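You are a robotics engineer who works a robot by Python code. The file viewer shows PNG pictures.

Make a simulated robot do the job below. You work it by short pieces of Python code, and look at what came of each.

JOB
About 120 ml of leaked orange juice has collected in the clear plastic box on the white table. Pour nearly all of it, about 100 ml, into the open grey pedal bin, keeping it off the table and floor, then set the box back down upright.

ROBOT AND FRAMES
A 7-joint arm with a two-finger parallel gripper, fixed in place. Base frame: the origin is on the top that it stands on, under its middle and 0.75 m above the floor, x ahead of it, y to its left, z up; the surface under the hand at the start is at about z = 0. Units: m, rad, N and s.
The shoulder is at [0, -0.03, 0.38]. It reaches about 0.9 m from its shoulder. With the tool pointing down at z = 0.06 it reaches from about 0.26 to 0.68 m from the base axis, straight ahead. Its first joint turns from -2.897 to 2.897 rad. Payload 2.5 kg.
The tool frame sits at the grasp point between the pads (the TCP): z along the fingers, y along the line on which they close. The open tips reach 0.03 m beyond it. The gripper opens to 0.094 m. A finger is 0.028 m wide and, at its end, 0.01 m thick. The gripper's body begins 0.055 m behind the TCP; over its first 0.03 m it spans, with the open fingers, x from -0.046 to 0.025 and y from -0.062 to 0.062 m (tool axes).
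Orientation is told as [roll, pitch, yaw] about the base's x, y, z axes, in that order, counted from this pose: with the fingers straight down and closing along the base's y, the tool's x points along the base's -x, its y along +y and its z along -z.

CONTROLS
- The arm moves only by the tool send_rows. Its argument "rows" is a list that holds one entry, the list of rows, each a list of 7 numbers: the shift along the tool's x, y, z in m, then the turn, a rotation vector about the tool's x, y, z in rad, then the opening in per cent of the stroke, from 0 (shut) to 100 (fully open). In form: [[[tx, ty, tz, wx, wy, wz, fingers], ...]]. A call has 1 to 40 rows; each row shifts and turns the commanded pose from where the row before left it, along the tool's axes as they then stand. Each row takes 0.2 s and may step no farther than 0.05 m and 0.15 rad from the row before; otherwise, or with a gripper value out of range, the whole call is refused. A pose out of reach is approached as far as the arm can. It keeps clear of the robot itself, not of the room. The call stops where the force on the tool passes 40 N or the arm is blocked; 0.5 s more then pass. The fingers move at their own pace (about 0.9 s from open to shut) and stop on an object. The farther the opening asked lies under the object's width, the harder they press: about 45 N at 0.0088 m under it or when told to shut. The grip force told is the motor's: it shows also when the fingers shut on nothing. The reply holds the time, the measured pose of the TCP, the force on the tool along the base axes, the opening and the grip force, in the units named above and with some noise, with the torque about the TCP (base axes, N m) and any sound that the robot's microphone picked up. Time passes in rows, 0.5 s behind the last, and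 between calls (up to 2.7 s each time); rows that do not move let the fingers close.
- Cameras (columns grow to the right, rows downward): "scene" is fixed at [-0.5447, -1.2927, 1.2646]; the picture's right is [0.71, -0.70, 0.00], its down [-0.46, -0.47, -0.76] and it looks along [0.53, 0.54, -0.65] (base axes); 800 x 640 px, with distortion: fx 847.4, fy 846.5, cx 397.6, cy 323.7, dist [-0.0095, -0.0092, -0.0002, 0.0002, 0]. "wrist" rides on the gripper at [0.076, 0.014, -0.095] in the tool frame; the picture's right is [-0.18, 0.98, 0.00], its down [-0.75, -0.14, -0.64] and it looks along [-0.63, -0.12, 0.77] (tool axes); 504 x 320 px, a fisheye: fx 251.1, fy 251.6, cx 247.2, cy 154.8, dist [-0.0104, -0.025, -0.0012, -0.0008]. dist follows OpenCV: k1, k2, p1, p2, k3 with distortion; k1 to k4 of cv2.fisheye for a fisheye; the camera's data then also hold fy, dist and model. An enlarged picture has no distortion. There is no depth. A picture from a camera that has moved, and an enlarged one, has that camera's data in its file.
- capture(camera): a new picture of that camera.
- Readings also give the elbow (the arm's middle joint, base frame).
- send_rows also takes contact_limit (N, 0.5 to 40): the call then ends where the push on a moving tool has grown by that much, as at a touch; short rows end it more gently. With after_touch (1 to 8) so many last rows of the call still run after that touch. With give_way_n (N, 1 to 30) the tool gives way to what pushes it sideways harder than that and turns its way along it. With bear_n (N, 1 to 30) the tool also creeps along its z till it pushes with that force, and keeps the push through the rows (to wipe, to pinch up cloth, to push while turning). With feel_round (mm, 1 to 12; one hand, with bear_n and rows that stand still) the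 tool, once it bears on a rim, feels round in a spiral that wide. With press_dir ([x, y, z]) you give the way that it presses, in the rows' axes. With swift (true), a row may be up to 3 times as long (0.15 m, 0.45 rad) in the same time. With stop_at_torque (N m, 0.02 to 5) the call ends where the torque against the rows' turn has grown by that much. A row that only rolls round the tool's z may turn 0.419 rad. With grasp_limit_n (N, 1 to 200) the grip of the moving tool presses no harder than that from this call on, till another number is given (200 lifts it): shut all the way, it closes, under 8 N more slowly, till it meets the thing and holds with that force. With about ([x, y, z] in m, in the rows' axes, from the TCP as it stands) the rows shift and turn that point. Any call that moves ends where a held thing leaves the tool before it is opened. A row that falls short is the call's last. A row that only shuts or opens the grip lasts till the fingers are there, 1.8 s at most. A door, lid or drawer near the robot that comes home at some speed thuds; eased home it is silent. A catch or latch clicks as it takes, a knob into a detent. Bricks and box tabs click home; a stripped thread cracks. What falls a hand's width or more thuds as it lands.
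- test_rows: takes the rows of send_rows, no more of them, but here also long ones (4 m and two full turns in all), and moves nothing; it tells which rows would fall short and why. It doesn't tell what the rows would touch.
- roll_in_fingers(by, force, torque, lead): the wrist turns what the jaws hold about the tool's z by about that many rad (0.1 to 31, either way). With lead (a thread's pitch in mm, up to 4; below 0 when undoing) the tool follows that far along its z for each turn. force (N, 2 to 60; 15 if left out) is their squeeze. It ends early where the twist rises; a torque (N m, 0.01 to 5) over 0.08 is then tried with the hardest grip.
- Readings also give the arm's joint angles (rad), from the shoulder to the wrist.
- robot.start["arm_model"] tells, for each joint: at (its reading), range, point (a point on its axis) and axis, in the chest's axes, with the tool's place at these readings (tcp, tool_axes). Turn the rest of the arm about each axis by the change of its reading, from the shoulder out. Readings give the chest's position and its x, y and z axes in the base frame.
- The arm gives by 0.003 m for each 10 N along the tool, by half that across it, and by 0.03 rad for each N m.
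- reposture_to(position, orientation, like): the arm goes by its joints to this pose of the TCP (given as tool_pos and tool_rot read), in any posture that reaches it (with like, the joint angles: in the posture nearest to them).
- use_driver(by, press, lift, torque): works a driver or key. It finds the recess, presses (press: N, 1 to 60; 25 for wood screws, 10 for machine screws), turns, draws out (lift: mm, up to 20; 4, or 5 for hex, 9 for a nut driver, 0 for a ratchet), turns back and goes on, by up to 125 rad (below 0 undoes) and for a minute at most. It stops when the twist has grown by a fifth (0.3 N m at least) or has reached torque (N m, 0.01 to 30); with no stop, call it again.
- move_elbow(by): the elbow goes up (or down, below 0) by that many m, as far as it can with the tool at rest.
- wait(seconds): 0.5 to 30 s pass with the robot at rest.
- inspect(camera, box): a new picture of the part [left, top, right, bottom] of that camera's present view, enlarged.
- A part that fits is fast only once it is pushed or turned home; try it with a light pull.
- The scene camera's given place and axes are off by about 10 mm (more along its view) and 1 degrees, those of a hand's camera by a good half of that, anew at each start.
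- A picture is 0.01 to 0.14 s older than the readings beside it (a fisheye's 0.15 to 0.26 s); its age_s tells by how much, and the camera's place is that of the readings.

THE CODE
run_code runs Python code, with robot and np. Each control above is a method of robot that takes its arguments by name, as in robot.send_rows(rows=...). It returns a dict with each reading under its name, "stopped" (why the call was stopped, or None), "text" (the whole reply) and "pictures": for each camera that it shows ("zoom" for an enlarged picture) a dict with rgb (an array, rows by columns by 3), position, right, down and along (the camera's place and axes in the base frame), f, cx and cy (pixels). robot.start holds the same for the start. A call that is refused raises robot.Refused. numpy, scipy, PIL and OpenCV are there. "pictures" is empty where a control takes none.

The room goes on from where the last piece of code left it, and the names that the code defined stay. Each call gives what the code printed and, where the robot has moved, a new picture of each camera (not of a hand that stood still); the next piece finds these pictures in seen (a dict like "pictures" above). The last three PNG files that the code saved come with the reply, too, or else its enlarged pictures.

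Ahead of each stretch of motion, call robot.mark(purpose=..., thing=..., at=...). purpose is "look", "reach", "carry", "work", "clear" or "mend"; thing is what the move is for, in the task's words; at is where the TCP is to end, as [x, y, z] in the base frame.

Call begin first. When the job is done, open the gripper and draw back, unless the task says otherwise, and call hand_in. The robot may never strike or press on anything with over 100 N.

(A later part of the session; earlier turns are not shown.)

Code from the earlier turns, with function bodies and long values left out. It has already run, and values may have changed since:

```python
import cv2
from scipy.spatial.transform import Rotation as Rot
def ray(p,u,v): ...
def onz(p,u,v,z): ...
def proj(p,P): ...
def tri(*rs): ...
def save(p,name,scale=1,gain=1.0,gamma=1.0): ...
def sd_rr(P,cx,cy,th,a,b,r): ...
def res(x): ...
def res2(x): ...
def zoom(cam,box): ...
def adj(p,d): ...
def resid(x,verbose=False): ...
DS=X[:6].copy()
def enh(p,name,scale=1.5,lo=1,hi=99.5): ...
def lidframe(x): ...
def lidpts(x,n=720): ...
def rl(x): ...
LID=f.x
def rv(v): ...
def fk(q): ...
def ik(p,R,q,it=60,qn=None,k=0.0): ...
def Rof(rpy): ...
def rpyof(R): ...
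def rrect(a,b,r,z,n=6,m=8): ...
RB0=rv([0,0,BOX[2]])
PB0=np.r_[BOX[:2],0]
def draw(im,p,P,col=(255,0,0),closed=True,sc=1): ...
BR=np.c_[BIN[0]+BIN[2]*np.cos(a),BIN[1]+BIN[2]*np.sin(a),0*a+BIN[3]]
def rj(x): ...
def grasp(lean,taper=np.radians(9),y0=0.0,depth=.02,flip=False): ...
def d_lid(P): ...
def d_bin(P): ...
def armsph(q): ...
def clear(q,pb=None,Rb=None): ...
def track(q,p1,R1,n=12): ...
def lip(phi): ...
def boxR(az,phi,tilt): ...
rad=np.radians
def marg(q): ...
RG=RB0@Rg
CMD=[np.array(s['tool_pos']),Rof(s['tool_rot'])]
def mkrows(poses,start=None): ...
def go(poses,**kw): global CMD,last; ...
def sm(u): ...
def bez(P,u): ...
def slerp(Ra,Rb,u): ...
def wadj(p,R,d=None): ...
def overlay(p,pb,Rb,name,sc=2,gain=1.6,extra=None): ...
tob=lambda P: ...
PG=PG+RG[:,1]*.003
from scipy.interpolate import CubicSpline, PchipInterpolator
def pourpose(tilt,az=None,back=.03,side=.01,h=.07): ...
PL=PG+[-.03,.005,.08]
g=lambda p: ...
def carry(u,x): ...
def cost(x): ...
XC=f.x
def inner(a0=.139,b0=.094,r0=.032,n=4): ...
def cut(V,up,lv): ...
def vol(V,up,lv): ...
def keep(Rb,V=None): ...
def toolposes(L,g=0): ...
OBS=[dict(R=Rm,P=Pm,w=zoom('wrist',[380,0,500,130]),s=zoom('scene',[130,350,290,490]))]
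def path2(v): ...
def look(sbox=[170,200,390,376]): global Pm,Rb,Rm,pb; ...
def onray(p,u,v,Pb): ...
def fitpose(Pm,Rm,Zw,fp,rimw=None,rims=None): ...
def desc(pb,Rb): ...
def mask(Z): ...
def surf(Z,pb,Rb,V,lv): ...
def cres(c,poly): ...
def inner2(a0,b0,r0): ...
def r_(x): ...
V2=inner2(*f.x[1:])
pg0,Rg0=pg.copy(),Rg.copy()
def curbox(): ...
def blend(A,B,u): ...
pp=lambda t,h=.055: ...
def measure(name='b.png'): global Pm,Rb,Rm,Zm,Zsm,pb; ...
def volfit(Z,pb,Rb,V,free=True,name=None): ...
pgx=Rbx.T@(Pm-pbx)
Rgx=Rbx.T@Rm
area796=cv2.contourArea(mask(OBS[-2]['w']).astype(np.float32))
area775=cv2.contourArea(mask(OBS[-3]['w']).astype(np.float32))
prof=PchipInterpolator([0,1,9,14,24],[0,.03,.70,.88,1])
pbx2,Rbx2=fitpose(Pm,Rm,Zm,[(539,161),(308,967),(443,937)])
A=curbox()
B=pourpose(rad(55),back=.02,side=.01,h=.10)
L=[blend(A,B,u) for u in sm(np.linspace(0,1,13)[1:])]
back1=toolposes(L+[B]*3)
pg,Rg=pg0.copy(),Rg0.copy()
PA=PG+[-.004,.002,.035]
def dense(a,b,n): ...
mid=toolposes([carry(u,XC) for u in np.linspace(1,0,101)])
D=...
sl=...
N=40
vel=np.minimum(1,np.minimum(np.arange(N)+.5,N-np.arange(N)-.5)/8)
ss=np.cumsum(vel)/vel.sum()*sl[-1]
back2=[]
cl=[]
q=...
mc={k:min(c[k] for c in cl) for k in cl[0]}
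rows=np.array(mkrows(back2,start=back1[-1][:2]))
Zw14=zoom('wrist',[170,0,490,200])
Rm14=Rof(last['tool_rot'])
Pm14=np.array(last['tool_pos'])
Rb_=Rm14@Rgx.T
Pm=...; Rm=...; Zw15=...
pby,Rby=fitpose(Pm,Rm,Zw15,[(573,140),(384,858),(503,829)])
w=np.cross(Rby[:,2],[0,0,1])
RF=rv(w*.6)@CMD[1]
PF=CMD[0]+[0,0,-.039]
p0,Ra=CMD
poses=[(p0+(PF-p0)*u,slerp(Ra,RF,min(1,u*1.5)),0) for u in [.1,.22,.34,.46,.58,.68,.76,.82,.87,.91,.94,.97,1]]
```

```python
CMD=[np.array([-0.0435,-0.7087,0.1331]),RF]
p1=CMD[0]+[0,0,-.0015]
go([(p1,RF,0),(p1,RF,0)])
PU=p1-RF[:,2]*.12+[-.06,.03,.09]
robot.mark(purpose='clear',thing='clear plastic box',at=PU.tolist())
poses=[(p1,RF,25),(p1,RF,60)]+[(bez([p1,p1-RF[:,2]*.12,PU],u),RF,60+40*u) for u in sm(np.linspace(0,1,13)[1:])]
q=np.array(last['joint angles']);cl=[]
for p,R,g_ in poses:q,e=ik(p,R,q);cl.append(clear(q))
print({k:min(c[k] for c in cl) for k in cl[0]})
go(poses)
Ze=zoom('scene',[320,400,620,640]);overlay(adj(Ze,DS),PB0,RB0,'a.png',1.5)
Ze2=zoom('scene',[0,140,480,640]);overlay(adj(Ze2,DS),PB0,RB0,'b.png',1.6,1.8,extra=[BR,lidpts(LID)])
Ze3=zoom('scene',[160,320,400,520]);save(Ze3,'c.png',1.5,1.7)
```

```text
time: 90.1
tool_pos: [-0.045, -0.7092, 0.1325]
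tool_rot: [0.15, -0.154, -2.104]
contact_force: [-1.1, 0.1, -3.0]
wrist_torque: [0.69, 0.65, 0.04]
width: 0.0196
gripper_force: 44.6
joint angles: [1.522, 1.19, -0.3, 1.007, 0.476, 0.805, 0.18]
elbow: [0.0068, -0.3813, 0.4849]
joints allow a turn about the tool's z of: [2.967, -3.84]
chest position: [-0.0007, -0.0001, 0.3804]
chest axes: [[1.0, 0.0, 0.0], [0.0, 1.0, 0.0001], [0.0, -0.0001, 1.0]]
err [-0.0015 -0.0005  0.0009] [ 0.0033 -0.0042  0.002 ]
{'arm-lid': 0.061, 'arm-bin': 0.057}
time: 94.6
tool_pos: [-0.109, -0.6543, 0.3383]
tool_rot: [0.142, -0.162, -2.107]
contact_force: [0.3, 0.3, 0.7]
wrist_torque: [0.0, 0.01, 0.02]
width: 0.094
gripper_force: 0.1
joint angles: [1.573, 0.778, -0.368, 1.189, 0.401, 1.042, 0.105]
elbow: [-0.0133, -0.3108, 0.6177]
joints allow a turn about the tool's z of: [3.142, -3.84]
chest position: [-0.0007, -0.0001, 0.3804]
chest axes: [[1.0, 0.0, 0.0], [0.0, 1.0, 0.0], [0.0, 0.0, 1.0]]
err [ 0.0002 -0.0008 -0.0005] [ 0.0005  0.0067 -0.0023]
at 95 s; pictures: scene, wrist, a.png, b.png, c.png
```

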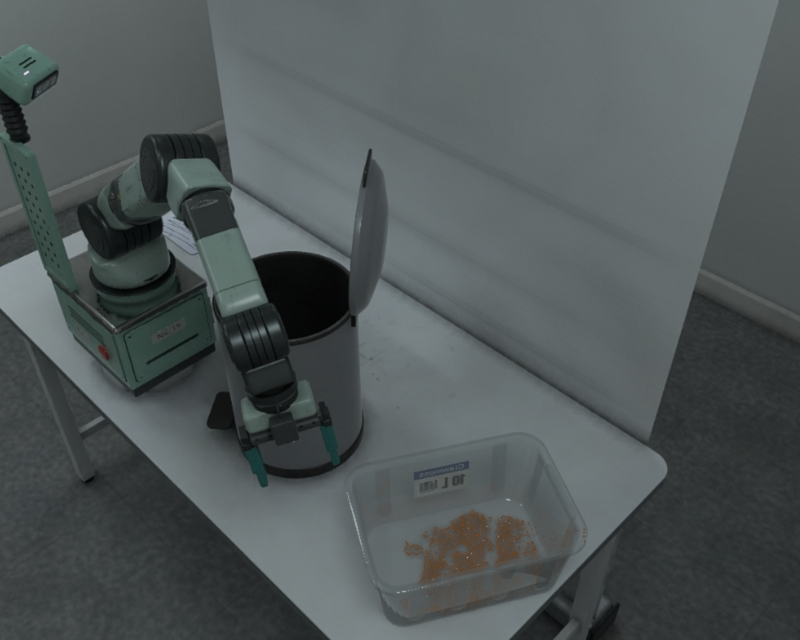

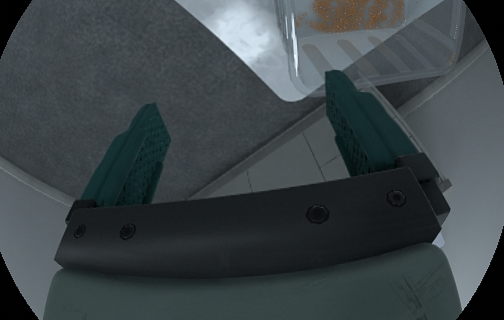

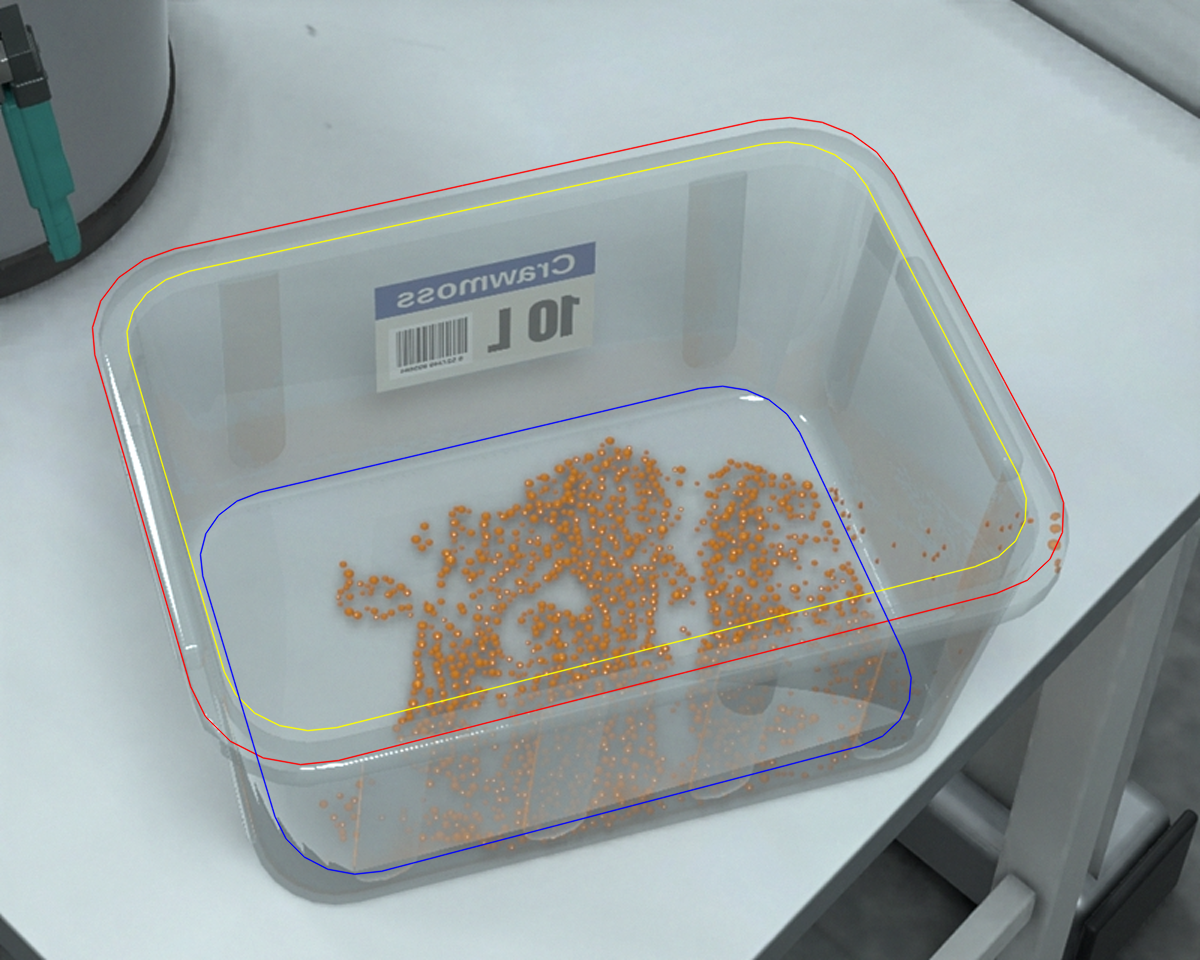

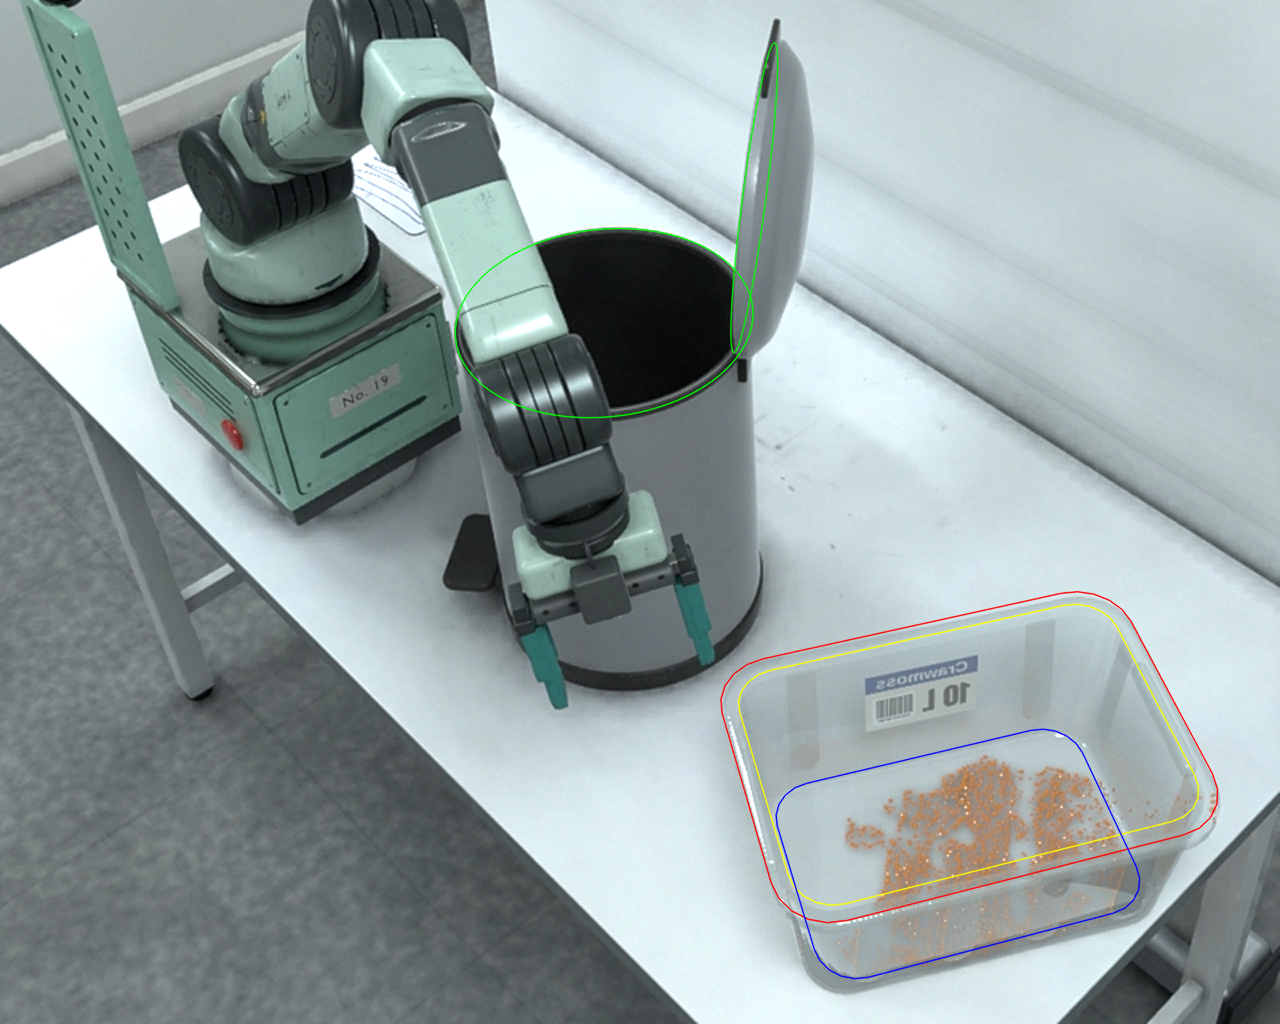

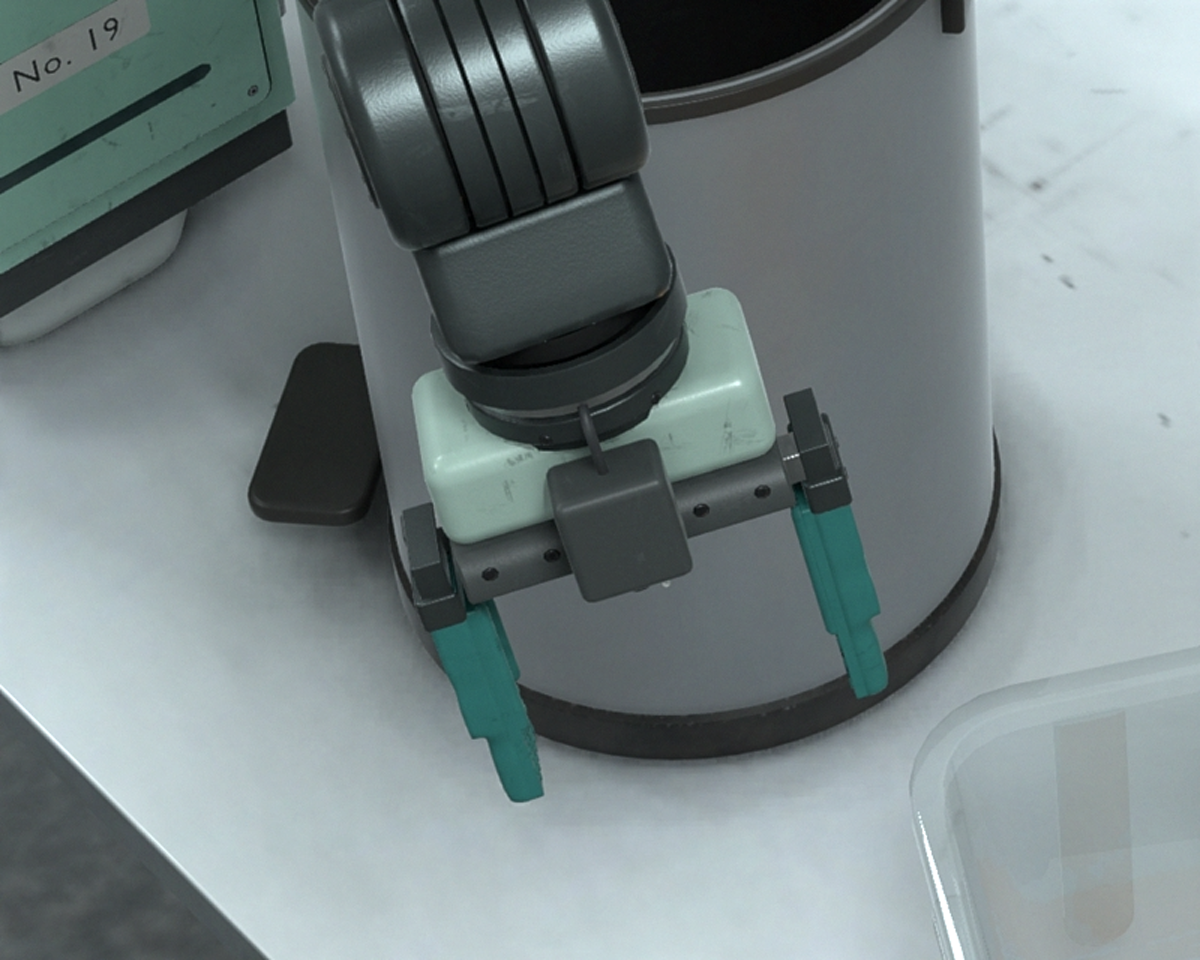

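Request:
hand_in()

```text
Handed in.
```

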